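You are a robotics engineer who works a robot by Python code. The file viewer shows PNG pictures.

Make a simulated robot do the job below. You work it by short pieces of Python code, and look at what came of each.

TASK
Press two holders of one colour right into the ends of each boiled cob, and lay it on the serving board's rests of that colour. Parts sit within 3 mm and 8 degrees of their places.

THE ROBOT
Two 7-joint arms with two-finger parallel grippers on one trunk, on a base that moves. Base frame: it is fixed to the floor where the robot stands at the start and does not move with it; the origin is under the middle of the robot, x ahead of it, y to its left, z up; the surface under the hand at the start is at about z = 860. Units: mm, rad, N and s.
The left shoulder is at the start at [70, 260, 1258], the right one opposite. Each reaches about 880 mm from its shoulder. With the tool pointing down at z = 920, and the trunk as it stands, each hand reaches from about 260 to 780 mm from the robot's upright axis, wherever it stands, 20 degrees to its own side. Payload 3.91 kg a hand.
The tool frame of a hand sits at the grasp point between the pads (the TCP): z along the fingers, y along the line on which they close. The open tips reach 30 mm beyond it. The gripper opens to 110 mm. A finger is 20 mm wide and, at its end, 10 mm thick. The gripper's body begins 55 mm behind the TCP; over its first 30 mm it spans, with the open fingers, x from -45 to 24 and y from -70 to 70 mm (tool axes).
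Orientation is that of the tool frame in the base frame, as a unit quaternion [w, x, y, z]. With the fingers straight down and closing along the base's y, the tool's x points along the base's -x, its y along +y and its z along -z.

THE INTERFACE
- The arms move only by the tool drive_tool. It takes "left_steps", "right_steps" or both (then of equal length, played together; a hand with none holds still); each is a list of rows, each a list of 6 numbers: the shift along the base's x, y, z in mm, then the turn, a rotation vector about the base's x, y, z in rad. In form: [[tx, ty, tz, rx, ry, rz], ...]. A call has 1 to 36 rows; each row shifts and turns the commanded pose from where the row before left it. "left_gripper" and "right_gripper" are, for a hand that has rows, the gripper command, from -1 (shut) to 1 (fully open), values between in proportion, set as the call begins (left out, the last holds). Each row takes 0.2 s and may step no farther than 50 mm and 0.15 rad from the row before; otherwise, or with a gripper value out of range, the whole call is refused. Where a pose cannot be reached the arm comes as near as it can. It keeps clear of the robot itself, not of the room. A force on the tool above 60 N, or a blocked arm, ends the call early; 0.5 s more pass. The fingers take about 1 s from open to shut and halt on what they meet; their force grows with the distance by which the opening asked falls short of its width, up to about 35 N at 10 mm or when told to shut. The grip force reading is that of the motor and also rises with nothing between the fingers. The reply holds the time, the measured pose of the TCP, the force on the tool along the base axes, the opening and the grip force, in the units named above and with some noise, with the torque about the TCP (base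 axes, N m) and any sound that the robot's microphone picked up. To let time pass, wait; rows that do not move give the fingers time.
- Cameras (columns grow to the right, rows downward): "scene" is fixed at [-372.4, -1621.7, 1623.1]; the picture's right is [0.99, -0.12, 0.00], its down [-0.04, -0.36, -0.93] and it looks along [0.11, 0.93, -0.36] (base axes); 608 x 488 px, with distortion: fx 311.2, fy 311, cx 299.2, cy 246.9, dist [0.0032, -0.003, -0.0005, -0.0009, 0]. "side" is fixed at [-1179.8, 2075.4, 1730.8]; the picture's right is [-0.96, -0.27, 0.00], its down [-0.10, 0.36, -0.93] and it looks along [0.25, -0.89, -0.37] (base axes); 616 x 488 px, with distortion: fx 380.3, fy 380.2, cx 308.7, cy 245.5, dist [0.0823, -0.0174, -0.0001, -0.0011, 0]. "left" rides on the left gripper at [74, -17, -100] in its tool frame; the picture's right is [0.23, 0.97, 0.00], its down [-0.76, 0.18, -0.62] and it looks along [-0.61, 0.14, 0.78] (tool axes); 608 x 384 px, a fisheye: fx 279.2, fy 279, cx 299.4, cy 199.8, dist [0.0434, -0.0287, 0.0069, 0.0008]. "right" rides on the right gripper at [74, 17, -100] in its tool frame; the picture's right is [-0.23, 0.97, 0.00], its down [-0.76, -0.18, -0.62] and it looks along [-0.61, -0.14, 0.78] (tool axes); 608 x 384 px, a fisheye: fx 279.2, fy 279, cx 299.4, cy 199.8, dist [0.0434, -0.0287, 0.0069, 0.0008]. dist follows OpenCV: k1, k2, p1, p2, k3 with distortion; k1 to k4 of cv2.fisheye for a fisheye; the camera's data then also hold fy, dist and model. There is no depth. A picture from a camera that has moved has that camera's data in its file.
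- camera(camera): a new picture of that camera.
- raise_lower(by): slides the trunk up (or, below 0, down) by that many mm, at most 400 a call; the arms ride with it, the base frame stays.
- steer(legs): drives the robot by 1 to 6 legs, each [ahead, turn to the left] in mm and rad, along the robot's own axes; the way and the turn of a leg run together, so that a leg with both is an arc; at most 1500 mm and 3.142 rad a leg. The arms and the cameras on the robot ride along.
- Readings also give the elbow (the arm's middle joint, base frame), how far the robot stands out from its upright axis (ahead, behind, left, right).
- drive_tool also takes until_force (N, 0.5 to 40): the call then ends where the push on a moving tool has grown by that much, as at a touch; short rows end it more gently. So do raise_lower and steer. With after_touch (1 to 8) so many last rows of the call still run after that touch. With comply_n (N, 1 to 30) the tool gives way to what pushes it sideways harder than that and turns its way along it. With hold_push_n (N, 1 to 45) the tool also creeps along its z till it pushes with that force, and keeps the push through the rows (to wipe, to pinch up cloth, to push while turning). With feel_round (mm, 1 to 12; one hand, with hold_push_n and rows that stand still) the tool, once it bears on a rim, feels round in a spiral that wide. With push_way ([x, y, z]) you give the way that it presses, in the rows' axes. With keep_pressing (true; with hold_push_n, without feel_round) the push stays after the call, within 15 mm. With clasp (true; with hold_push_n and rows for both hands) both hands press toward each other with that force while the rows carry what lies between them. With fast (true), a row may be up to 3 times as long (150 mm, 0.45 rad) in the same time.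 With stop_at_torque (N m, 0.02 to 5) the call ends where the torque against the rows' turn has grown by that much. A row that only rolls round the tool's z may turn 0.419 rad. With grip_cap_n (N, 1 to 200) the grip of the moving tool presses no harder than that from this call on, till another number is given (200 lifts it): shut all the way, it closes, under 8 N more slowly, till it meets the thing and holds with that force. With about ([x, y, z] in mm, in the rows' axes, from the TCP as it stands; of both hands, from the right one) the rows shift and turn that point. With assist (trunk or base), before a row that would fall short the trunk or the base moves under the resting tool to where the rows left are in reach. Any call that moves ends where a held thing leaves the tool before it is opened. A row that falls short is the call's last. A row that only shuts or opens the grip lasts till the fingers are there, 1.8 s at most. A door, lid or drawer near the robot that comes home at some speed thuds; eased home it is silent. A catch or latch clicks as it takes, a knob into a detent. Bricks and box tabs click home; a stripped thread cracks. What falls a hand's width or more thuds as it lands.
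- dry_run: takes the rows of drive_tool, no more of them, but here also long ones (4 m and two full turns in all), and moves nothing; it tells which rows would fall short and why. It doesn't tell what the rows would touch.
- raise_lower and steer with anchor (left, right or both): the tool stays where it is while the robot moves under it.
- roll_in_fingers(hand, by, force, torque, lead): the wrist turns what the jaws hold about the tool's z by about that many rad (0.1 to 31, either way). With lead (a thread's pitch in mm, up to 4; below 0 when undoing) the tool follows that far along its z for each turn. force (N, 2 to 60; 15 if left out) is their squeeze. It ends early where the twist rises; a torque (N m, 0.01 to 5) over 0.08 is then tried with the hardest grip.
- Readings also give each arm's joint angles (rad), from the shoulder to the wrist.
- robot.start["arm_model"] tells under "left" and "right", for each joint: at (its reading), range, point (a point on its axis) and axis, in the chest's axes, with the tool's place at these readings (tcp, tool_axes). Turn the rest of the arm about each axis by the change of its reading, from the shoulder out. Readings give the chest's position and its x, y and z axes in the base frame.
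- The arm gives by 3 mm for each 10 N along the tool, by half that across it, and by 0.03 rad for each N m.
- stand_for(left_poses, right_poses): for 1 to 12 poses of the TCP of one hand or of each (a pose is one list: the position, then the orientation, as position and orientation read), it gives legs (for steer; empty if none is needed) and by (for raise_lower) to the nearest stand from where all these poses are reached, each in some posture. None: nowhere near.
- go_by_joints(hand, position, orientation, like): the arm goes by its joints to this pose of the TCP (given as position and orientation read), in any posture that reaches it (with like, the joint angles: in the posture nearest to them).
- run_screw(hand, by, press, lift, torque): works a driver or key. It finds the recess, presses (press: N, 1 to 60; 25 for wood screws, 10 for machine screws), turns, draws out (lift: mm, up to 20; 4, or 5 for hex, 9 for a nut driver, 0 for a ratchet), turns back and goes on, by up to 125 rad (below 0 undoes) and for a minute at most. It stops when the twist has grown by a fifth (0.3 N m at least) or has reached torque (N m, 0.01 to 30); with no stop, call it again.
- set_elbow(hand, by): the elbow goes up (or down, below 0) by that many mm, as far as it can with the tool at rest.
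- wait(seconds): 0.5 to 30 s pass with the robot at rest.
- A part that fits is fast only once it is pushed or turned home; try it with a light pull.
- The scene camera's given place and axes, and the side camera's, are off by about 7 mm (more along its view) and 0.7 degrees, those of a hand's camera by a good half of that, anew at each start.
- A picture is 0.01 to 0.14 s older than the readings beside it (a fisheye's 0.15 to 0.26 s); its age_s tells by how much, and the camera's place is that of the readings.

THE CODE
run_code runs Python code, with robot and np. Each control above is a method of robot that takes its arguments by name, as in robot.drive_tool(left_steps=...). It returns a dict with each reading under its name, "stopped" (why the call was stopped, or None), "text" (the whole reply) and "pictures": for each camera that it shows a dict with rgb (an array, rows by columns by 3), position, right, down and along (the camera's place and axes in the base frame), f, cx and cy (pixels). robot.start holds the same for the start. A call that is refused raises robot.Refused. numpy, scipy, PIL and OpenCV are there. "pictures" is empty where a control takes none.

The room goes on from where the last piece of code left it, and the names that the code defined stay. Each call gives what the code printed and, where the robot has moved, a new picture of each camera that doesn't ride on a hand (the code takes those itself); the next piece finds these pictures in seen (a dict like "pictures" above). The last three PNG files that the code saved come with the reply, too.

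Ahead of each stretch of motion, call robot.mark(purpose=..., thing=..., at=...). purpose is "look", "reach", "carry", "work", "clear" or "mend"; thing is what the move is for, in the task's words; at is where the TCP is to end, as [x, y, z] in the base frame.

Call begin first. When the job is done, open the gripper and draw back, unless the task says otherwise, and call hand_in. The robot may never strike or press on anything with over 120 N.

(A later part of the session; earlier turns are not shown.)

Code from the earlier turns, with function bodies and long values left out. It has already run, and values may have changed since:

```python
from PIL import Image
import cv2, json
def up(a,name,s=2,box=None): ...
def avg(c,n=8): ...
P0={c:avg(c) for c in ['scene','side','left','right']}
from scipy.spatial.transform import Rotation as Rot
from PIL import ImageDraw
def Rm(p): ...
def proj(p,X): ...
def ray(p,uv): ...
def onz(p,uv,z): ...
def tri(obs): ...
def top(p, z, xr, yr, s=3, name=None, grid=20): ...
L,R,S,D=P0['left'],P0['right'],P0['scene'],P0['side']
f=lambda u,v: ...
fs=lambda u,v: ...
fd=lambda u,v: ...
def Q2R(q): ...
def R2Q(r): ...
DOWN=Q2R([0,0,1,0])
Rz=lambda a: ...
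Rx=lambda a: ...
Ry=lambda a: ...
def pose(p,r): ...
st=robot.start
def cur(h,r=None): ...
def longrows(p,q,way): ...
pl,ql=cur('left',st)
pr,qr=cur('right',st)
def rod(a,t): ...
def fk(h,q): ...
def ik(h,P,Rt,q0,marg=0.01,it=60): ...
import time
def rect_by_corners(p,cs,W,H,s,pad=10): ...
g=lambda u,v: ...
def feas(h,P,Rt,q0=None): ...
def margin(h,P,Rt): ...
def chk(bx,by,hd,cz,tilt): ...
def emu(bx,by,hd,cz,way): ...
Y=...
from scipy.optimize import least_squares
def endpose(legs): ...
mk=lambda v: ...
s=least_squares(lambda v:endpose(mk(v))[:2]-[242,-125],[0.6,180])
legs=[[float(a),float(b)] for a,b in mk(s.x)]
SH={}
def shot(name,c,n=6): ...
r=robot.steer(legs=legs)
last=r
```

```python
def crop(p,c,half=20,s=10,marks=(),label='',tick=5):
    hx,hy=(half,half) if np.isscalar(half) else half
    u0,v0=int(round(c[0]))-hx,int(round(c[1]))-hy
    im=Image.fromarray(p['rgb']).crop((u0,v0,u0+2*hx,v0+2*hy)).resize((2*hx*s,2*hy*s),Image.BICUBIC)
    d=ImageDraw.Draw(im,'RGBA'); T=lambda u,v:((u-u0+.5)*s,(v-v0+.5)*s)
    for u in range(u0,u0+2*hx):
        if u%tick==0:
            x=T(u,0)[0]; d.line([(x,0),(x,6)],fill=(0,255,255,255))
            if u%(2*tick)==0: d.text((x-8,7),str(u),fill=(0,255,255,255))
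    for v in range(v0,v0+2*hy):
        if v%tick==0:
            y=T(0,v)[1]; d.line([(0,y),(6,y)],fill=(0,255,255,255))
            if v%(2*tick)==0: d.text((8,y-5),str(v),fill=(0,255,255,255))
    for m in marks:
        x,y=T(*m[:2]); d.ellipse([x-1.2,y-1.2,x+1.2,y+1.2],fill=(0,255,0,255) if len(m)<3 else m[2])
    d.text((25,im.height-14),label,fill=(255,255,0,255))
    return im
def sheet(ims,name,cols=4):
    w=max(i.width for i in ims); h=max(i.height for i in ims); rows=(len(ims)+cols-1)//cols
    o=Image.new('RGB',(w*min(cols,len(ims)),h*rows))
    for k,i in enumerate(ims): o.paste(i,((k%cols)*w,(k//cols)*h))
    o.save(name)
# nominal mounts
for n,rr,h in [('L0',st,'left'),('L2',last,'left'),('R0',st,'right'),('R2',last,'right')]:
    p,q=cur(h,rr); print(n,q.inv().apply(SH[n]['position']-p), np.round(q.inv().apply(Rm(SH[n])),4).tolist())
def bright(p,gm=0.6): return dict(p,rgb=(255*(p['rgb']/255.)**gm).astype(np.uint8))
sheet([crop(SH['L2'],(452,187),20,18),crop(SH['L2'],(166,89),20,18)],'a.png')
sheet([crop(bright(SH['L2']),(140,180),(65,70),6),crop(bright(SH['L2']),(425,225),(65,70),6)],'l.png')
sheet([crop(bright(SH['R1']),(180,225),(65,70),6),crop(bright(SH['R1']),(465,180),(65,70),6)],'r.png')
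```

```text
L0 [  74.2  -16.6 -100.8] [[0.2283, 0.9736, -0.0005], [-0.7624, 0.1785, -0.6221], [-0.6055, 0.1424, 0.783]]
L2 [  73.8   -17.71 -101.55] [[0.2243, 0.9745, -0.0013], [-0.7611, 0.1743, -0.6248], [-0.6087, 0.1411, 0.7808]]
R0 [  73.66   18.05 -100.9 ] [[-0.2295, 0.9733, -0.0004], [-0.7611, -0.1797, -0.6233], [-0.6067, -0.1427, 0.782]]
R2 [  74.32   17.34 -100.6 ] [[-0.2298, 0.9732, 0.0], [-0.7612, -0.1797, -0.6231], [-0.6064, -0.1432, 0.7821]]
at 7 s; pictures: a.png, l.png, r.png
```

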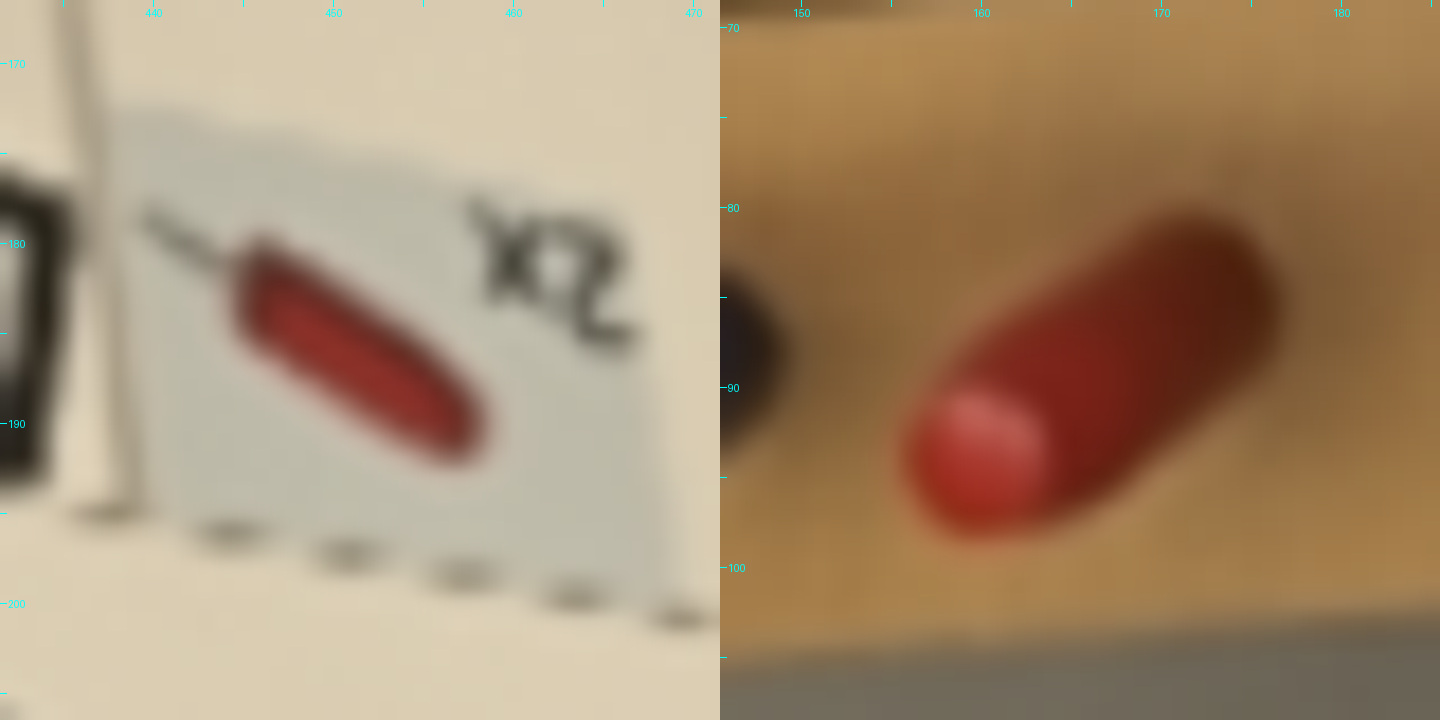

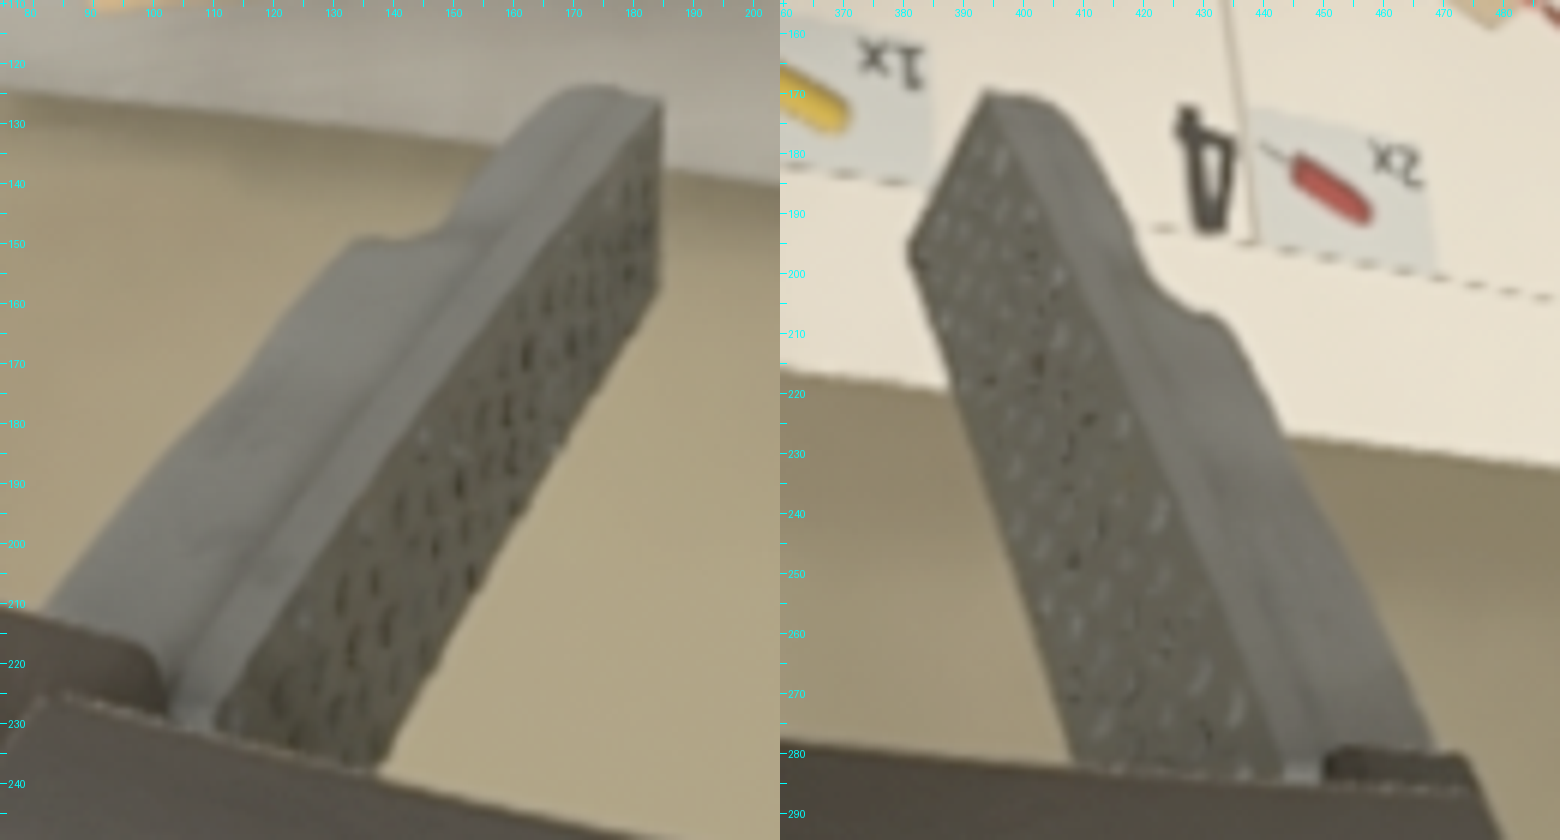

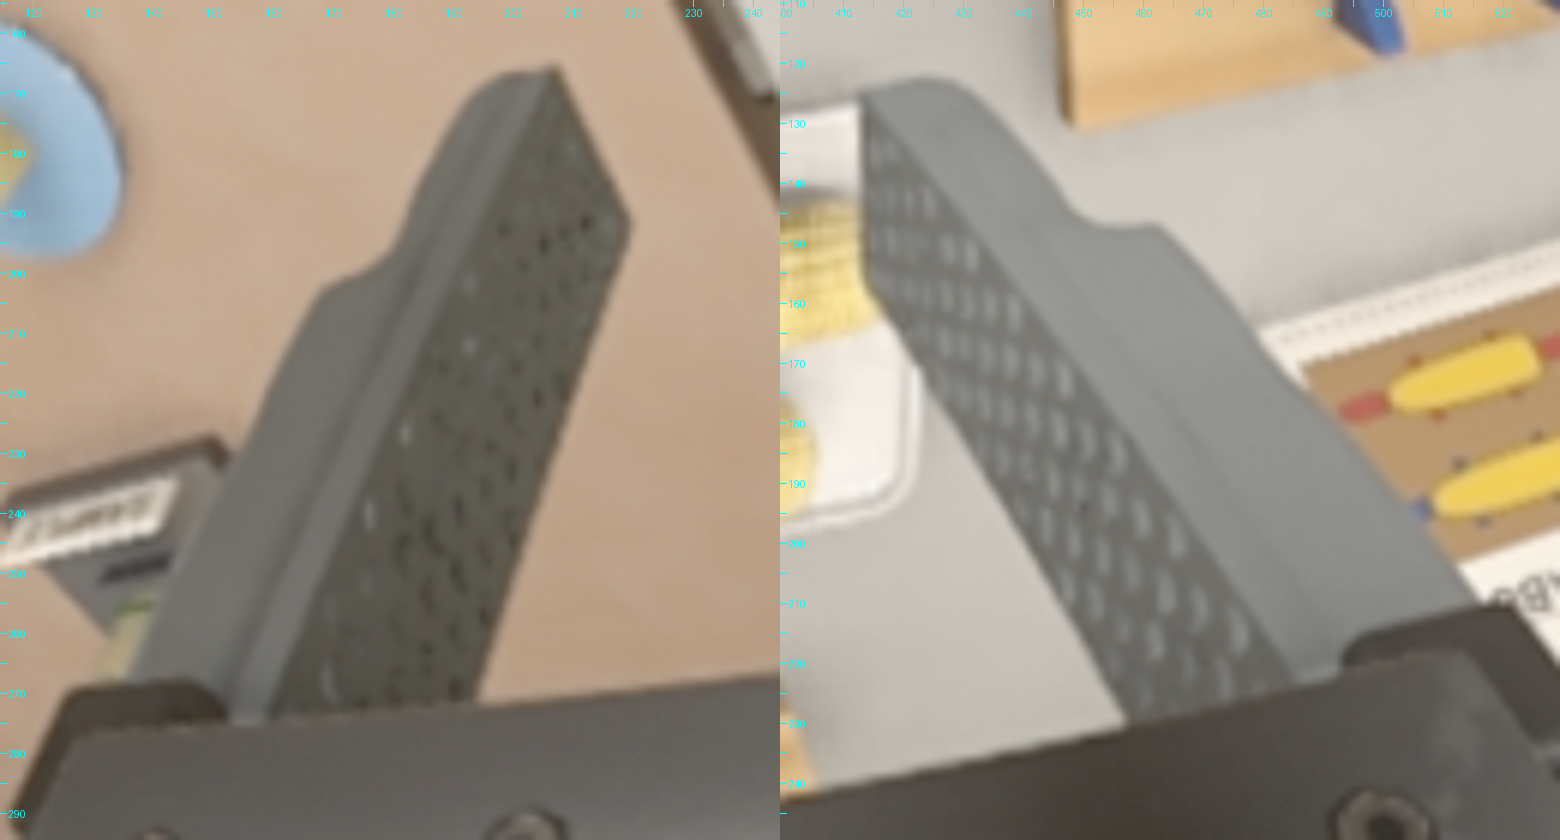

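```python
from scipy.spatial.transform import Slerp
from scipy.ndimage import gaussian_filter1d
LOG=[]
def now(h): return cur(h,last)
def dense(p,q,way,blend=15):
    P=[np.array(p,float)];Qs=[q];
    for W,Qw in way:
        W=np.array(W,float); Qw=Qs[-1] if Qw is None else Qw
        a=(Qw*Qs[-1].inv()).as_rotvec(); n=max(2,int(np.ceil(max(np.linalg.norm(W-P[-1]),np.linalg.norm(a)*300))))
        p0,q0=P[-1],Qs[-1]
        for t in np.arange(1,n+1)/n: P.append(p0+(W-p0)*t); Qs.append(Rot.from_rotvec(a*t)*q0)
    P=np.array(P); Qq=np.array([x.as_quat() for x in Qs])
    for i in range(1,len(Qq)):
        if Qq[i]@Qq[i-1]<0: Qq[i]*=-1
    A=np.c_[P,Qq]
    if len(way)>1 and blend:
        k=min(len(A)-1,int(4*blend)); E=np.r_[2*A[0]-A[k:0:-1],A,2*A[-1]-A[-2:-k-2:-1]]
        B=gaussian_filter1d(E,min(blend,k/4),axis=0)[k:-k]; B[0]=A[0]; B[-1]=A[-1]; A=B
    return A
def ease(n):
    v=np.ones(n); 
    if n>=4: v[0]=v[-1]=0.4
    if n>=6: v[1]=v[-2]=0.8
    return np.r_[0,np.cumsum(v)]/v.sum()
def nrows(A,step):
    n=1
    while (len(A)-1)*np.diff(ease(n)).max()>step: n+=1
    return n
def torows(A,n):
    t=ease(n)*(len(A)-1); B=np.stack([np.interp(t,np.arange(len(A)),A[:,j]) for j in range(7)],-1); Rr=Rot.from_quat(B[:,3:])
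    return [[float(x) for x in np.r_[B[i+1,:3]-B[i,:3],(Rr[i+1]*Rr[i].inv()).as_rotvec()]] for i in range(n)]
def plan(left=None,right=None,step=40,blend=15):
    As={h:dense(*now(h),w,blend) for h,w in [('left',left),('right',right)] if w}
    n=max(nrows(A,step) for A in As.values())
    return {h+'_steps':torows(A,n) for h,A in As.items()}
def brief(r,hs=('left','right')):
    print('t',r['t'],'stopped',r['stopped'],'chest z',r['chest position'][2],{k:v for k,v in r.items() if k not in st})
    for h in hs: print(' ',h,r[h+'_position'],r[h+'_orientation'],'F',r[h+'_ft_force'],'T',r[h+'_torque'],'w',r[h+'_grip_width'],'g',r[h+'_grasp_force'],'q',np.round(r[h+'_joint angles'],2))
def drive(**kw):
    global last
    r=robot.drive_tool(**kw); last=r; LOG.append({k:v for k,v in r.items() if k!='pictures'}); brief(r); return r
def go(left=None,right=None,step=40,blend=15,**kw):
    rows=plan(left,right,step,blend); d=robot.dry_run(**rows)
    if 'every row is in reach' not in d['text']: raise Exception(d['text'])
    return drive(**rows,**kw)
G=lambda w:float(w/55-1)
_shot=shot
def shot(name,c,n=6):
    p=_shot(name,c,n); p['read']={k:v for k,v in last.items() if k not in('pictures','text')}; return p
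robot.mark(purpose='reach',thing='boiled cob (near one)',at=[662,-188,898])
go(left=[([662,-155,1020],Y(-90))],left_gripper=G(62))
shot('L3','left'); shot('R3','right'); up(SH['L3']['rgb'],'l.png',2.5); up(SH['R3']['rgb'],'r.png',2.5); up(SH['R1']['rgb'],'a.png',2.5)
```

```text
t 10.2 stopped None chest z 1342.4 {"left joints allow a turn about the tool's z of": [2.443, -1.222]}
  left [659.6, -157.2, 1015.8] [-0.001, 0.708, 0.706, -0.001] F [0.3, 0.1, 0.0] T [-0.02, -0.05, 0.01] w 61.8 g 0.0 q [ 1.76 -0.23 -2.04  1.68 -1.04  0.13  1.84]
  right [707.4, -386.1, 1243.7] [0.0, -0.029, 1.0, 0.0] F [0.1, -0.1, 0.0] T [0.01, 0.01, -0.03] w 110.4 g 0.0 q [ 2.2   0.75 -1.88  2.09 -1.46  0.46  2.87]
at 10 s; pictures: scene, side, l.png, r.png, a.png
```

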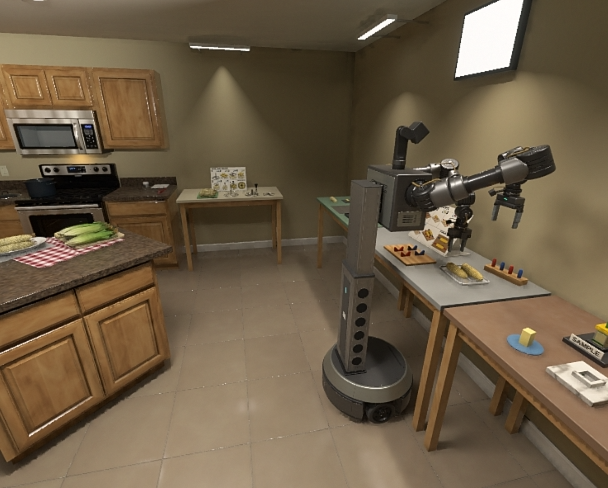

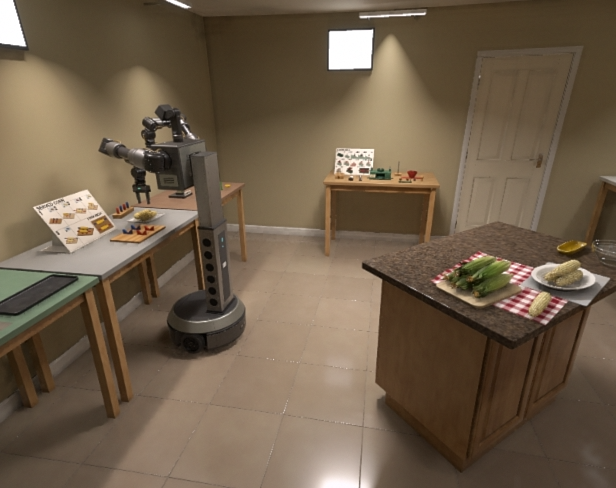

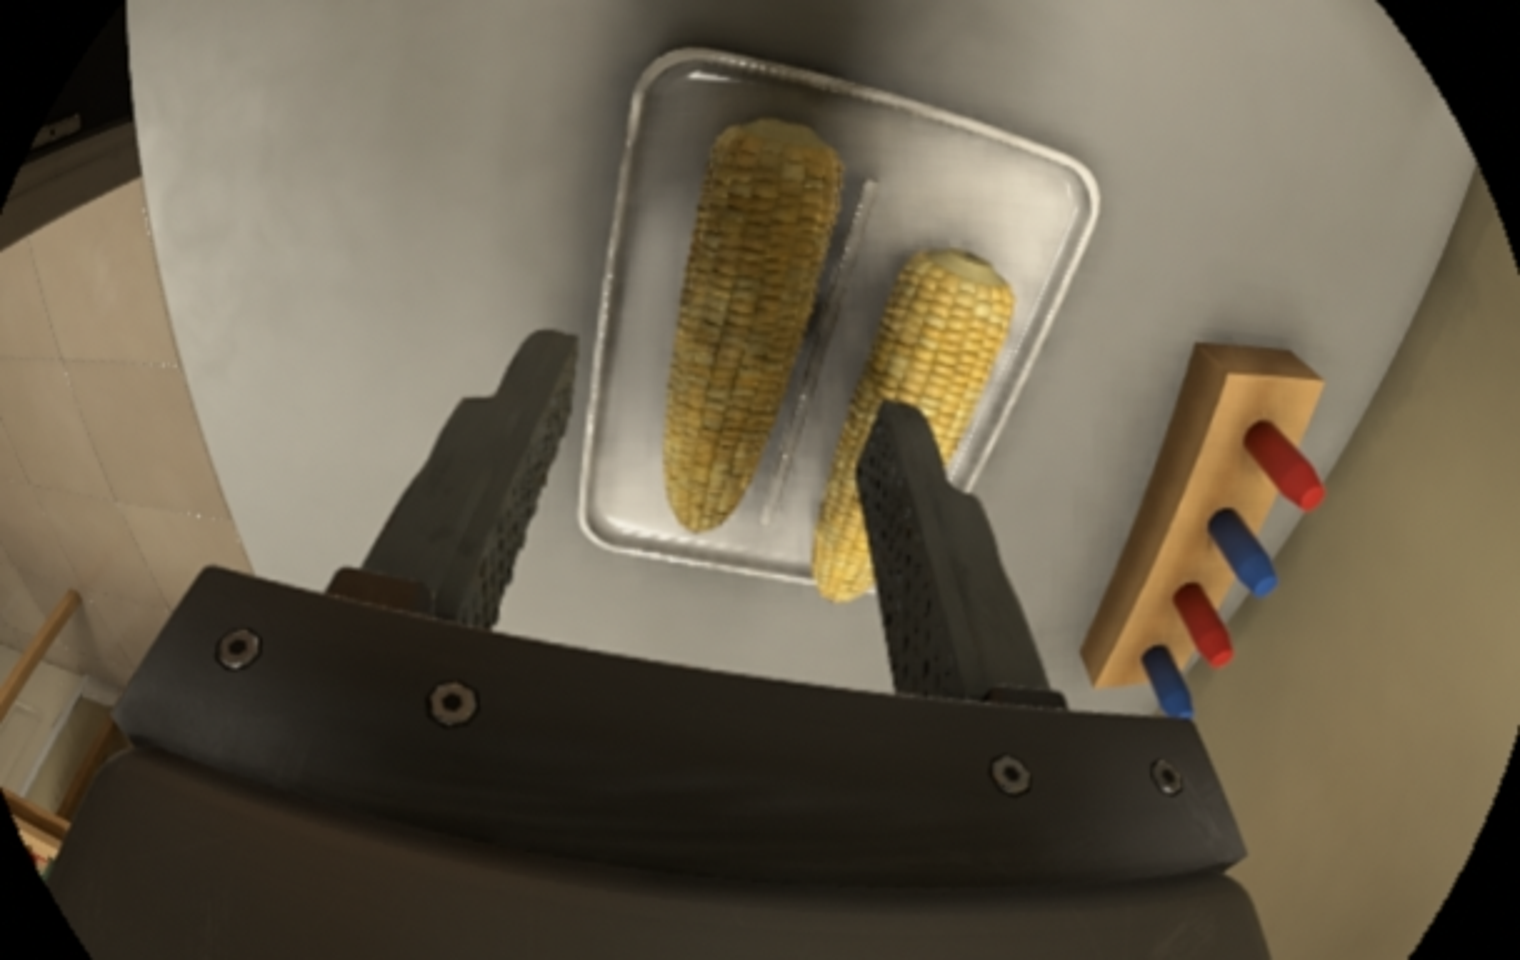

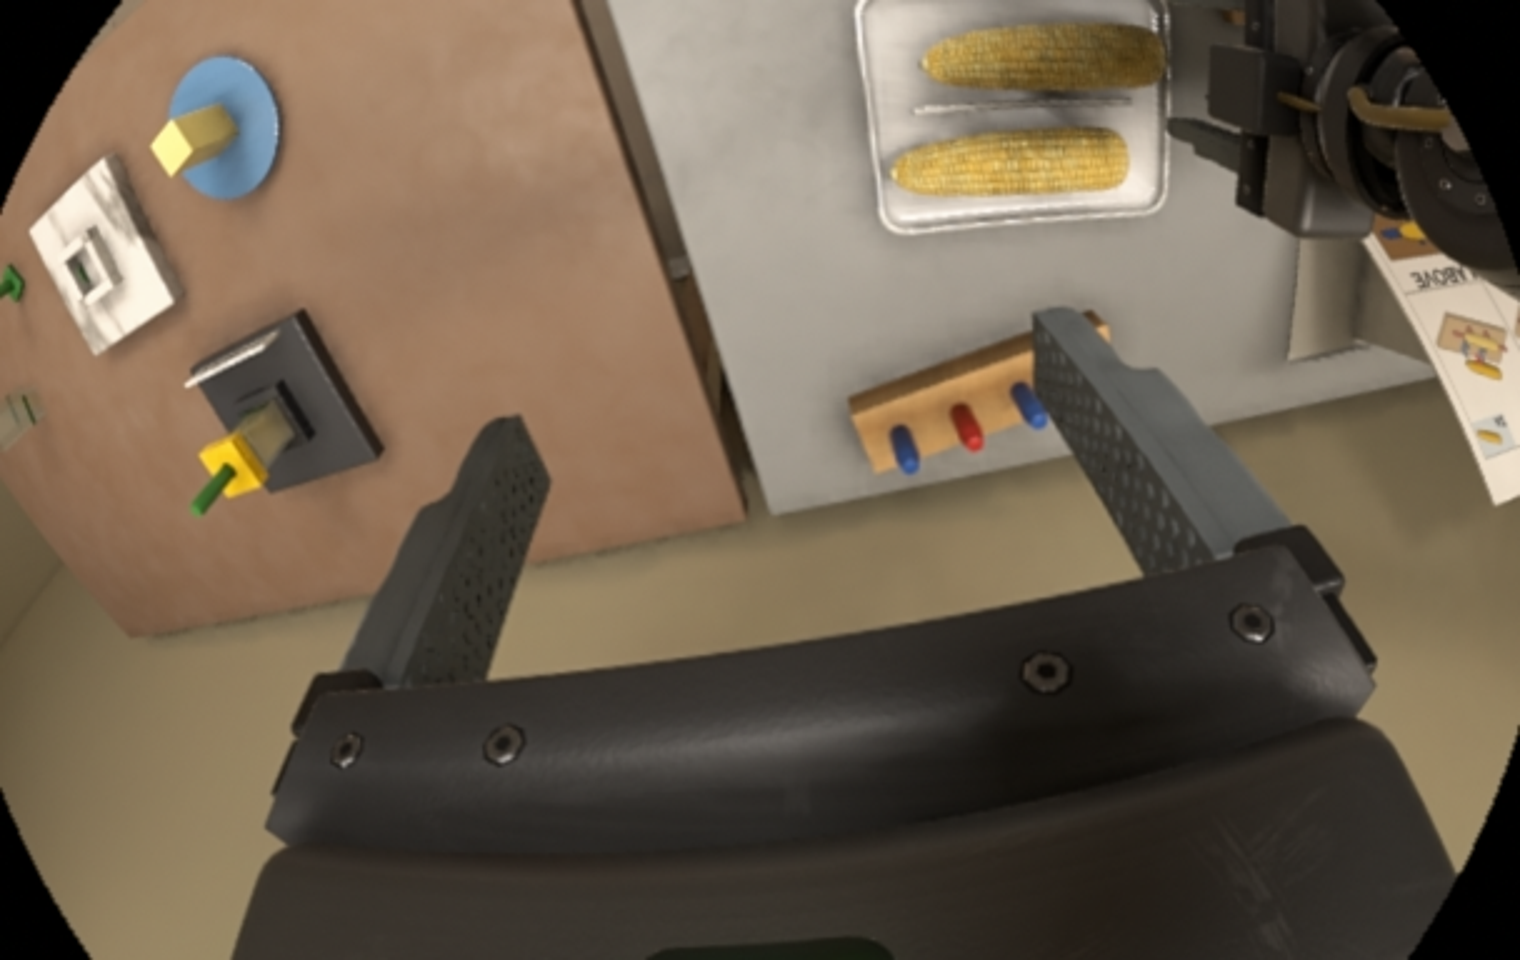

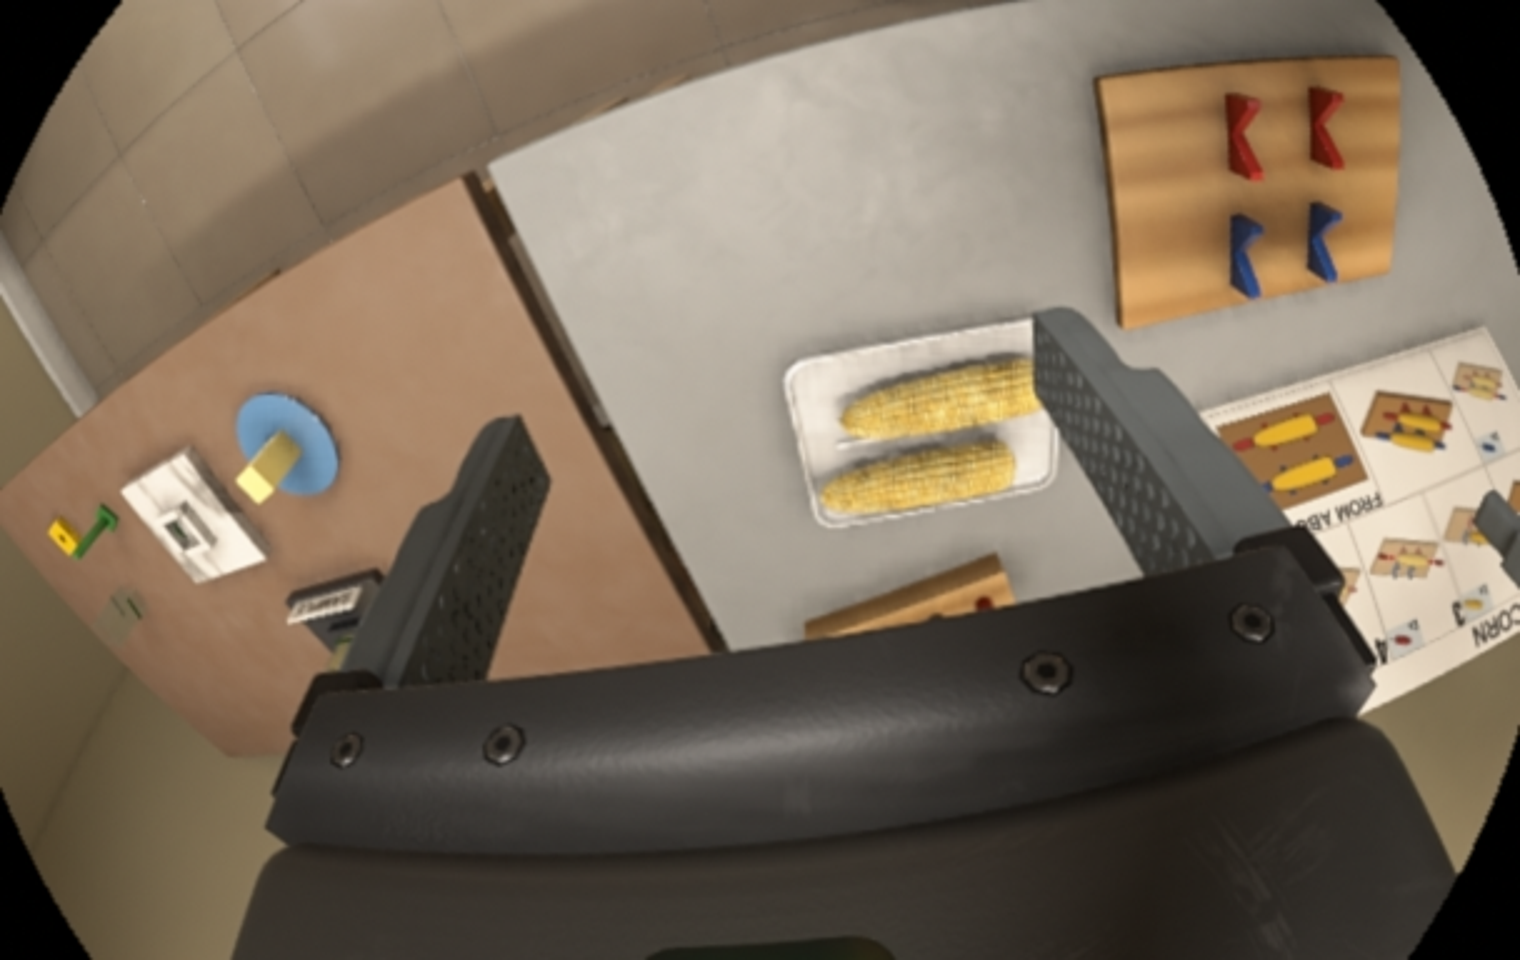

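```python
from scipy.spatial import ConvexHull
from scipy.ndimage import map_coordinates
import scipy.sparse as sp
def orth(M): u,s,vt=np.linalg.svd(np.array(M)); return u@vt
MNT={'left':(np.array([74.,-17.3,-100.4]),orth([[0.2280,0.9737,0],[-0.7615,0.1783,-0.6232],[-0.6068,0.1421,0.7820]])),
     'right':(np.array([74.,17.3,-100.4]),orth([[-0.2280,0.9737,0],[-0.7615,-0.1783,-0.6232],[-0.6068,-0.1421,0.7820]]))}
PV={};PR={}
def par(n,v,s): PV[n]=np.array(v,float); PR[n]=(np.array(v,float),np.ones(len(v))*np.array(s,float))
rv=lambda v:cv2.Rodrigues(np.array(v,float))[0]
for h in MNT: par('m_'+h,np.zeros(6),[2.5]*3+[0.006]*3)
def tool0(n):
    p=SH[n]
    if 'tool' not in p:
        t,M=MNT[p['cam']]; T=Rm(p).T@M; p['tool']=(p['position']-T@t,T)
    return p['tool']
def tool(n,P=PV):
    o,T=tool0(n)
    if 's_'+n not in P: par('s_'+n,np.zeros(6),[0.4]*3+[0.0012]*3)
    d=P['s_'+n]; return o+d[:3],rv(d[3:])@T
def camof(n,P=PV):
    p=SH[n]; o,T=tool(n,P); t,M=MNT[p['cam']]; m=P['m_'+p['cam']]
    return o+T@(t+m[:3]),(T@rv(m[3:])@M.T).T
def C(n):
    c,M=camof(n); return dict(SH[n],position=c,right=M[0],down=M[1],along=M[2])
def pj(n,X,P=PV):
    o,M=camof(n,P); c=(X-o)@M.T; d=(0.0434,-0.0287,0.0069,0.0008)
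    r=np.hypot(c[...,0],c[...,1])+1e-12; th=np.arctan2(r,c[...,2]); t2=th*th
    td=th*(1+t2*(d[0]+t2*(d[1]+t2*(d[2]+t2*d[3]))))/r
    return np.stack([279.2*c[...,0]*td+299.4,279.0*c[...,1]*td+199.8],-1)
OB={}
BOXU=np.array([[a,b,c] for a in(-.5,.5) for b in(-.5,.5) for c in(0,1.)])
def place2(x,y,yaw,loc): c,s=np.cos(yaw),np.sin(yaw); return np.c_[x+c*loc[:,0]-s*loc[:,1],y+s*loc[:,0]+c*loc[:,1],loc[:,2]]
par('tz',[865],10)
def box(name,v,s,feat):
    par(name,v,s)
    def fn(P,U,n): b=P[name]; return place2(b[0],b[1],b[2],np.c_[U[:,0]*b[3],U[:,1]*b[4],P['tz'][0]+U[:,2]*b[5]])
    OB[name]=dict(f=fn,U=BOXU,pars=[name,'tz'],feat=feat)
def feat(rgb,k):
    a=rgb.astype(float); Rr,Gg,B=a[...,0],a[...,1],a[...,2]
    return {'wood':Rr-B,'yel':(Rr+Gg)/2-B,'red':Rr-1.6*Gg,'blue':B-Rr,'lum':(Rr+Gg+B)/3,'dark':-(Rr+Gg+B)/3}[k]
box('board',[522,95,0.083,200,296,14],[20,20,.1,10,10,5],'wood')
box('block',[912,-245,0.255,50,220,28],[20,20,.1,10,20,8],'wood')
# cob: profile from the butt (s=-L/2) to the tip
CS=np.array([0,1.5,4,8,15,30,50,75,100,120,135,147,155,160])/160.
par('cobshape',[160,7,13,17.5,20.5,22,23,23.3,23,22,20,17.5,14,10.5,6.5],[5]+[1.5]*14)
REVU=lambda k,m=96:np.array([[i,a] for i in range(k) for a in np.arange(m)*2*np.pi/m])
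def frame(a):
    a=a/np.linalg.norm(a); ref=np.array([0.31,0.52,0.796]); e=np.cross(a,ref); e/=np.linalg.norm(e); return a,e,np.cross(a,e)
def rev(c,a,s,r,ph):
    a,e1,e2=frame(a); return c+s[:,None]*a+r[:,None]*(np.cos(ph)[:,None]*e1+np.sin(ph)[:,None]*e2)
def cobpts(P,U,c,a): i=U[:,0].astype(int); sh=P['cobshape']; return rev(c,a,(CS[i]-.5)*sh[0],sh[1:][i],U[:,1])
def cob(name,v):
    par(name,v,[15,15,15,.1,.05])
    OB[name]=dict(f=lambda P,U,n:cobpts(P,U,P[name][:3],np.array([P[name][3],-1,P[name][4]])),U=REVU(14),pars=[name,'cobshape'],feat='yel')
cob('cob1',[664,-192,895,0,0]); cob('cob2',[733,-218,895,0,0])
HS=np.array([0,2,12,24,34,42,47,50])/50.
par('hshape',[50,9,9.5,9.8,10,10,9,7.5,5.5],[4]+[1.]*8)
def hpts(P,U,c,a): i=U[:,0].astype(int); sh=P['hshape']; return rev(c,a,HS[i]*sh[0],sh[1:][i],U[:,1])
def holder(name,v,col):
    par(name,list(v)+[0,0],[15,15,.02,.02])
    OB[name]=dict(f=lambda P,U,n:hpts(P,U,np.r_[P[name][:2],P['tz'][0]+P['block'][5]],np.r_[P[name][2:],1]),U=REVU(8,48),pars=[name,'hshape','tz','block'],feat=col)
for i,(v,c) in enumerate([((894,-172),'red'),((907,-221),'blue'),((919,-268),'red'),((932,-317),'blue')]): holder('h%d'%(i+1),v,c)
# rests: [row half spacing, column half spacing, thickness, half width, height, V bottom, flat top, dx, dy]
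par('rest',[48,42,12,31,34,10,5,0,0],[4,4,2,3,5,5,2,2,2])
def rest(name,ix,iy,side,col):
    def fn(P,U,n):
        q=P['rest']; b=P['board']; px=np.array([0,q[3],q[3],q[3]-q[6],0]); pz=np.array([0,0,q[4],q[4],q[5]]); i=U[:,0].astype(int)
        return place2(b[0],b[1],b[2],np.c_[q[7]+ix*q[0]+side*px[i],q[8]+iy*q[1]+U[:,1]*q[2],P['tz'][0]+b[5]+pz[i]])
    OB[name]=dict(f=fn,U=np.array([[i,t] for i in range(5) for t in(-.5,.5)]),pars=['rest','board','tz'],feat=col)
RESTS=[]
for ix,col in [(-1,'red'),(1,'blue')]:
    for iy in(-1,1):
        for sd in(-1,1): nm='r%s%d%d'%(col,iy,sd); rest(nm,ix,iy,sd,col); RESTS.append(nm)
BODY={'left':np.array([(100,660),(140,585),(205,565),(480,622),(760,675),(1020,703),(1190,712),(1250,860),(1280,960),(0,960),(50,880)])/2.5,
      'right':np.array([(262,830),(310,690),(500,677),(760,645),(1140,573),(1290,540),(1380,680),(1470,900),(1470,960),(220,960)])/2.5}
def width(n): 
    p=SH[n]; return p['read'][p['cam']+'_grip_width'] if 'read' in p else 110.
def hullmask(n,X,mask):
    uv=pj(n,X); cv2.fillConvexPoly(mask,cv2.convexHull(np.round(uv*8).astype(np.int32)),1,shift=3)
def fingerpts(w):
    out=[]
    for sg in(-1,1):
        for (z0,z1,th) in [(5,30,10),(-20,8,15),(-60,-20,19)]:
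            out.append(np.array([[x,sg*(w/2+t),z] for x in(-10,10) for t in(0,th) for z in np.linspace(z0,z1,4)]))
    return out
def gmask(n):
    m=np.zeros((384,608),np.uint8); cv2.fillPoly(m,[BODY[SH[n]['cam']].astype(np.int32)],1); o,T=tool(n)
    for X in fingerpts(width(n)): hullmask(n,o+X@T.T,m)
    for poly in SH[n].get('ex',[]): cv2.fillPoly(m,[(np.array(poly)/2.5).astype(np.int32)],1)
    yy,xx=np.mgrid[:384,:608]; m[np.hypot(xx-299.4,yy-199.8)>314]=1; m[:1]=1; m[:,:1]=1; m[:,-1:]=1
    return cv2.dilate(m,np.ones((7,7),np.uint8))
def outline(n,o,sp_=2.5):
    ob=OB[o]; X=ob['f'](PV,ob['U'],n); c,_=camof(n); v=X-c; v/=np.linalg.norm(v,axis=1)[:,None]
    a,e1,e2=frame(v.mean(0)); xy=np.c_[v@e1,v@e2]/(v@a)[:,None]; H=ConvexHull(xy).vertices; H2=np.roll(H,-1)
    ln=np.linalg.norm(v[H]-v[H2],axis=1)*279; cum=np.r_[0,np.cumsum(ln)]
    def at(s):
        s=s%cum[-1]; k=np.clip(np.searchsorted(cum,s,side='right')-1,0,len(H)-1); t=(s-cum[k])/ln[k]; return H[k],H2[k],t
    def uvat(s): i,j,t=at(s); return pj(n,X[i]*(1-t[:,None])+X[j]*t[:,None])
    s=np.arange(0.3,cum[-1],sp_); i,j,t=at(s); uv=uvat(s); tg=uvat(s+1.2)-uvat(s-1.2); nr=np.c_[tg[:,1],-tg[:,0]]; nr/=np.linalg.norm(nr,axis=1)[:,None]
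    if ((uv-uv.mean(0))*nr).sum()<0: nr=-nr
    return dict(Ui=ob['U'][i],Uj=ob['U'][j],t=t[:,None],uv=uv,nr=nr,dist=np.linalg.norm(X.mean(0)-c))
VIS={}
def match(n,rad):
    gm=gmask(n); ol={o:outline(n,o,OB[o].get('sp',2.5)) for o in VIS[n]}; out=[]; ms={}
    for o,d in ol.items():
        m=np.zeros((384,608),np.uint8); cv2.fillPoly(m,[np.round(d['uv']*8).astype(np.int32)],1,shift=3); ms[o]=m
    for o,d in ol.items():
        m=gm.copy() if not OB[o].get('nomask') else OB[o]['nomask'](n)
        for o2 in ol:
            if o2!=o and o2 not in('board','block'): m|=cv2.dilate(ms[o2],np.ones((3,3),np.uint8))
        ok=map_coordinates(m,d['uv'][:,::-1].T,order=0,cval=1)==0
        ts=np.arange(-rad-1,rad+1.01,0.125); pts=d['uv'][:,None]+ts[None,:,None]*d['nr'][:,None]
        F=map_coordinates(feat(SH[n]['rgb'],OB[o]['feat']),[pts[...,1],pts[...,0]],order=3,mode='nearest')
        g=-gaussian_filter1d(F,4,axis=1,order=1)*8
        if OB[o].get('abs'): g=abs(g)
        g=g[:,8:-8]; k=g.argmax(1); ok&=(k>0)&(k<g.shape[1]-1)&(g.max(1)>5)
        if ok.sum()>=3: out.append(dict(n=n,o=o,Ui=d['Ui'][ok],Uj=d['Uj'][ok],t=d['t'][ok],nr=d['nr'][ok],m=(d['uv']+ts[8:-8][k][:,None]*d['nr'])[ok]))
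    return out
def eblock(e,sig=0.8):
    ob=OB[e['o']]; n=e['n']
    def res(P): X=ob['f'](P,e['Ui'],n)*(1-e['t'])+ob['f'](P,e['Uj'],n)*e['t']; return ((pj(n,X,P)-e['m'])*e['nr']).sum(1)/sig
    ps=ob['pars'](n) if callable(ob['pars']) else ob['pars']
    return dict(res=res,pars=list(dict.fromkeys(ps+['s_'+n,'m_'+SH[n]['cam']])),name=n+':'+e['o'],sig=sig,rob=0.8)
EXTRA=[]
def pblock(n,fn,uv,pars,sig=0.5,name=''):
    tool(n); uv=np.array(uv,float)
    return dict(res=lambda P:((pj(n,fn(P),P)-uv)/sig).ravel(),pars=list(dict.fromkeys(pars+['s_'+n,'m_'+SH[n]['cam']])),name=n+':'+name,sig=sig,rob=3)
def solve(blocks,it=3,fixed=()):
    global COV,IDX
    names=[k for k in dict.fromkeys(p for b in blocks for p in b['pars']) if k not in fixed]; IDX={};N=0
    for k in names: IDX[k]=np.arange(N,N+len(PV[k])); N+=len(PV[k])
    for _ in range(it):
        H=np.zeros((N,N)); gq=np.zeros(N)
        for k in names: H[IDX[k],IDX[k]]+=1/PR[k][1]**2; gq[IDX[k]]+=(PV[k]-PR[k][0])/PR[k][1]**2
        for b in blocks:
            r0=b['res'](PV); J=[];ix=[]
            for k in b['pars']:
                if k not in IDX: continue
                for j in range(len(PV[k])):
                    PV[k][j]+=1e-5; J.append((b['res'](PV)-r0)/1e-5); PV[k][j]-=1e-5; ix.append(IDX[k][j])
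            if not J: continue
            J=np.array(J); w=1/(1+(r0/b['rob'])**2); H[np.ix_(ix,ix)]+=(J*w)@J.T; gq[ix]+=(J*w)@r0
        dx=-np.linalg.solve(H,gq)
        for k in names: PV[k]+=dx[IDX[k]]
    COV=np.linalg.inv(H)
def show(*ks):
    for k in ks: print(k,np.round(PV[k],3).tolist(),'+-',np.round(np.sqrt(np.diag(COV)[IDX[k]]),3).tolist() if k in IDX else '')
def overlay(n,s=2.5,box=None,ms=None,gm=1):
    box=box or (0,0,608,384); im=Image.fromarray(bright(SH[n],gm)['rgb']).crop(box); im=im.resize((int(im.width*s),int(im.height*s)),Image.BICUBIC); d=ImageDraw.Draw(im)
    for o in VIS[n]:
        for u,v in (outline(n,o)['uv']+.5-box[:2])*s: d.ellipse([u-1,v-1,u+1,v+1],fill=(0,255,0))
    return im
# finger pad corners
def tp(n,X): 
    X=np.array(X,float)
    def fn(P): o,T=tool(n,P); q=P['pad']; return o+np.c_[X[:,0]*q[0],X[:,1]+np.sign(X[:,1])*q[1],X[:,2]+q[2]]@T.T
    return fn
par('pad',[1,0,0],[.03,.3,.5])
PC=lambda w:[[10,-w/2,30],[-10,-w/2,30],[10,w/2,30],[-10,w/2,30]]
def lblock(n,X,uv,sig=0.5):
    fn=tp(n,[[X[0],X[1],z] for z in np.linspace(-60,30,46)]); uv=np.array(uv)
    def res(P):
        c=pj(n,fn(P),P); k=min(np.linalg.norm(c-uv,axis=1).argmin(),44); t=c[k+1]-c[k]; t/=np.linalg.norm(t); d=c[k]-uv; return np.array([(d[0]*t[1]-d[1]*t[0])/sig])
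    return dict(res=res,pars=['pad','m_'+SH[n]['cam']],name=n+':edge',sig=sig,rob=3)
EXTRA=[pblock('L2',tp('L2',PC(110)),[(184.8,126),(184.6,158),(393.6,169.3),(380.2,196.2)],['pad'],name='pad'),
       pblock('R1',tp('R1',PC(110.2)),[(207,165.3),(219.9,191.5),(412.4,124.2),(412.8,156.2)],['pad'],name='pad')]
for X,a,b in zip(PC(110),[(110.2,230),(137.2,237),(443.5,283),(408.2,281)],[(158.8,274),(193.8,271),(485.3,222.5),(457,229.5)]): EXTRA+=[lblock('L2',X,a),lblock('R1',X,b)]
for b in EXTRA: print(b['name'],b['res'](PV)*b['sig'])
solve(EXTRA); show('m_left','m_right','pad')
for b in EXTRA: print(b['name'],b['res'](PV)*b['sig'])
for k,obs in {'board FR':[('L0',467,227),('R0',1178,381),('L1',514,189),('R1',1125,327),('R2',1232,22)],'board FL':[('L0',1022,302),('R0',1455,314),('L1',978,252),('R1',1388,270)],
 'h1':[('L2',401,235),('L3',1313,495)],'h2':[('L2',330,243),('L3',1266,584),('R2',1037,420)],'h3':[('L2',267,251),('L3',1221,657),('R2',973,443)],'h4':[('L2',209,260),('R2',909,465)],
 'block NL top':[('L2',468,163),('L3',1228,373),('R1',1001,570),('R2',1101,322)],'block NR top':[('L2',210,203),('L3',1095,686),('R2',852,413)]}.items():
    print(k,tri([(C(n),f(u,v)) for n,u,v in obs]))
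```

```text
L2:pad [15.19 -2.21 13.97 -1.54  4.63 -4.26  4.44 -3.74]
R1:pad [ -6.58  -0.22  -5.88   0.99 -13.41  -0.44 -12.4    0.23]
L2:edge [-17.16]
R1:edge [9.38]
L2:edge [-16.67]
R1:edge [7.53]
L2:edge [-9.61]
R1:edge [17.97]
L2:edge [-7.61]
R1:edge [15.77]
m_left [-0.816, 5.207, 6.159, 0.0, -0.001, -0.005] +- [0.467, 0.479, 0.87, 0.002, 0.003, 0.003]
m_right [-0.82, -6.407, 2.596, -0.001, 0.001, -0.004] +- [0.483, 0.509, 0.881, 0.003, 0.003, 0.003]
pad [0.95, 0.438, -0.35] +- [0.009, 0.272, 0.484]
L2:pad [ 0.24  0.02 -0.08  0.04 -0.09 -0.08 -0.17 -0.03]
R1:pad [ 0.23 -0.09  0.17  0.59  0.09 -0.04  0.07 -0.53]
L2:edge [0.32]
R1:edge [0.1]
L2:edge [-0.77]
R1:edge [0.15]
L2:edge [-0.1]
R1:edge [0.33]
L2:edge [0.06]
R1:edge [0.09]
board FR (array([637.98, -37.4 , 870.72]), [array([ 0.4, -0.3]), array([-1.2,  0.2]), array([ 0.3, -0.3]), array([0.6, 0.8]), array([ 0.3, -0.5])])
board FL (array([611.04, 257.82, 872.19]), [array([-0.6, -0.1]), array([-1.3, -0.5]), array([-0.1,  0. ]), array([1.6, 0.3])])
h1 (array([ 901.77, -166.99,  934.19]), [array([-0.1, -0. ]), array([ 0.1, -0.2])])
h2 (array([ 915.9 , -216.19,  932.64]), [array([-0.6,  0.2]), array([-0.2, -0.7]), array([0.2, 0. ])])
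h3 (array([ 928.6 , -264.77,  932.34]), [array([-1. ,  0.2]), array([ 0.3, -1.1]), array([ 0.1, -0.2])])
h4 (array([ 941.56, -313.02,  931.51]), [array([-0.,  0.]), array([ 0., -0.])])
block NL top (array([ 867.61, -148.65,  883.28]), [array([-0.3,  0.2]), array([-1.7, -0.6]), array([0.6, 0.4]), array([-0.2,  0.2])])
block NR top (array([ 919.73, -347.8 ,  886.59]), [array([-0.6, -0.2]), array([-0. , -0.8]), array([0.2, 0.4])])
at 10 s; pictures: none, as the robot has not moved
```

```python
for h in MNT: PR['m_'+h]=(np.zeros(6),np.array([4.]*3+[0.006]*3))
PR['pad']=(np.array([1.,0,0]),np.array([.04,.5,.5]))
def setp(k,v): PV[k][:len(v)]=v; PR[k][0][:len(v)]=v
setp('tz',[860]); setp('board',[525,102,0.085,200,298,12]); setp('block',[921,-240,0.26,54,206,25])
for k,v in zip(['h1','h2','h3','h4'],[(902,-167),(915.5,-216),(928.6,-264.7),(941.6,-313)]): setp(k,v)
setp('cob1',[670,-192,886]); setp('cob2',[738,-220,886])
HH=['h1','h2','h3','h4']
VIS.update(L0=['board','cob1','cob2']+RESTS,L1=['board','cob1','cob2']+RESTS,R0=['board','cob1','cob2']+RESTS,R1=['board','cob1','cob2','block']+RESTS,
           L2=['block']+HH,R2=['cob1','cob2','block']+HH,L3=['cob1','cob2','block']+HH)
BL={}
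def fit(names,rads,it=2,others=True,fixed=()):
    for rad in rads:
        for n in names: BL[n]=[eblock(e) for e in match(n,rad)]
        solve(EXTRA+[b for n in (BL if others else names) for b in BL[n]],it,fixed)
def stats(names):
    for n in names: print(n,' '.join('%s %d %.2f/%.2f'%(b['name'].split(':')[1],len(r),np.median(r),np.median(abs(r))) for b in BL[n] for r in [b['res'](PV)*b['sig']] if b['name'].split(':')[1][0]!='r'))
t0=time.time(); fit(list(VIS),[6,4,3,2]); print(time.time()-t0)
show('m_left','m_right','pad','tz','board','block','rest','cob1','cob2','cobshape','hshape',*HH,*['s_'+n for n in VIS]); stats(VIS)
overlay('L3').save('l.png'); sheet([overlay('L0',4,(30,0,430,180)),overlay('R2',4,(200,0,600,200))],'a.png',1); overlay('R0',5,(308,20,608,240)).save('r.png')
```

```text
3.111621618270874
m_left [0.279, 5.739, 4.714, 0.002, -0.001, -0.001] +- [0.463, 0.243, 0.786, 0.001, 0.001, 0.001]
m_right [0.086, -6.562, 1.51, -0.004, 0.001, -0.004] +- [0.452, 0.225, 0.823, 0.001, 0.001, 0.001]
pad [0.961, 1.125, -0.077] +- [0.01, 0.297, 0.492]
tz [865.099] +- [1.072]
board [527.262, 101.003, 0.084, 195.863, 296.303, 11.497] +- [0.48, 0.408, 0.001, 0.45, 0.688, 0.832]
block [918.415, -239.48, 0.257, 59.39, 208.148, 28.034] +- [0.651, 0.613, 0.003, 0.462, 0.563, 0.572]
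rest [47.74, 42.335, 10.963, 29.268, 29.028, 5.365, 5.023, 0.194, 0.137] +- [0.136, 0.11, 0.193, 0.142, 0.572, 0.755, 0.796, 0.169, 0.147]
cob1 [667.97, -193.265, 888.104, 0.014, 0.017] +- [0.391, 0.431, 0.937, 0.002, 0.005]
cob2 [738.578, -220.572, 888.386, 0.0, 0.012] +- [0.438, 0.489, 0.991, 0.003, 0.005]
cobshape [162.577, 8.017, 12.307, 16.868, 19.818, 21.484, 21.837, 22.13, 21.875, 20.798, 19.104, 17.15, 14.139, 10.336, 5.776] +- [0.581, 1.288, 0.749, 0.415, 0.247, 0.17, 0.149, 0.13, 0.133, 0.151, 0.176, 0.205, 0.261, 0.391, 0.664]
hshape [45.718, 7.825, 8.487, 8.58, 10.0, 8.782, 7.939, 6.899, 5.744] +- [0.692, 0.389, 0.288, 0.2, 1.0, 0.193, 0.323, 0.385, 0.543]
h1 [899.697, -167.285, 0.004, -0.002] +- [0.752, 0.605, 0.015, 0.011]
h2 [912.438, -215.569, -0.003, 0.002] +- [0.757, 0.647, 0.015, 0.012]
h3 [925.144, -263.618, -0.003, -0.003] +- [0.777, 0.693, 0.015, 0.013]
h4 [937.75, -311.871, -0.008, -0.002] +- [0.825, 0.757, 0.015, 0.015]
s_L0 [0.289, 0.244, -0.236, -0.0, -0.001, -0.0] +- [0.311, 0.308, 0.302, 0.001, 0.001, 0.001]
s_L1 [-0.095, 0.148, 0.175, -0.001, -0.0, 0.001] +- [0.33, 0.324, 0.322, 0.001, 0.001, 0.001]
s_R0 [0.405, -0.631, -0.629, -0.001, 0.0, -0.002] +- [0.342, 0.337, 0.339, 0.001, 0.001, 0.001]
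s_R1 [-0.055, -0.209, 0.672, 0.002, -0.002, 0.001] +- [0.348, 0.343, 0.347, 0.001, 0.001, 0.001]
s_L2 [-0.344, -0.129, 0.013, -0.001, 0.001, -0.001] +- [0.36, 0.36, 0.381, 0.001, 0.001, 0.001]
s_R2 [-0.341, 0.142, -0.331, -0.0, 0.002, 0.001] +- [0.348, 0.359, 0.368, 0.001, 0.001, 0.001]
s_L3 [0.151, 0.435, 0.324, 0.0, -0.003, -0.0] +- [0.343, 0.345, 0.349, 0.001, 0.001, 0.001]
L0 board 165 -0.01/0.12 cob1 79 -0.00/0.14 cob2 67 -0.01/0.13
L1 board 138 -0.13/0.13 cob1 72 0.01/0.13 cob2 67 0.13/0.25
R0 board 121 0.13/0.24 cob1 67 -0.12/0.13 cob2 79 0.13/0.24
R1 board 145 0.13/0.22 cob1 62 0.01/0.12 cob2 71 0.13/0.13 block 38 -0.24/0.25
L2 block 95 0.11/0.28 h1 23 0.01/0.09 h2 23 0.08/0.13 h3 22 0.01/0.14 h4 22 0.13/0.25
R2 cob1 80 0.01/0.13 cob2 81 0.13/0.24 block 57 -0.00/0.13 h2 10 0.12/0.12 h3 20 0.13/0.15 h4 20 0.17/0.17
L3 cob1 153 -0.11/0.23 cob2 110 -0.04/0.23 block 105 0.00/0.22 h1 37 -0.10/0.11 h2 35 0.00/0.12 h3 33 -0.01/0.10 h4 21 0.15/0.16
at 10 s; pictures: l.png, a.png, r.png
```

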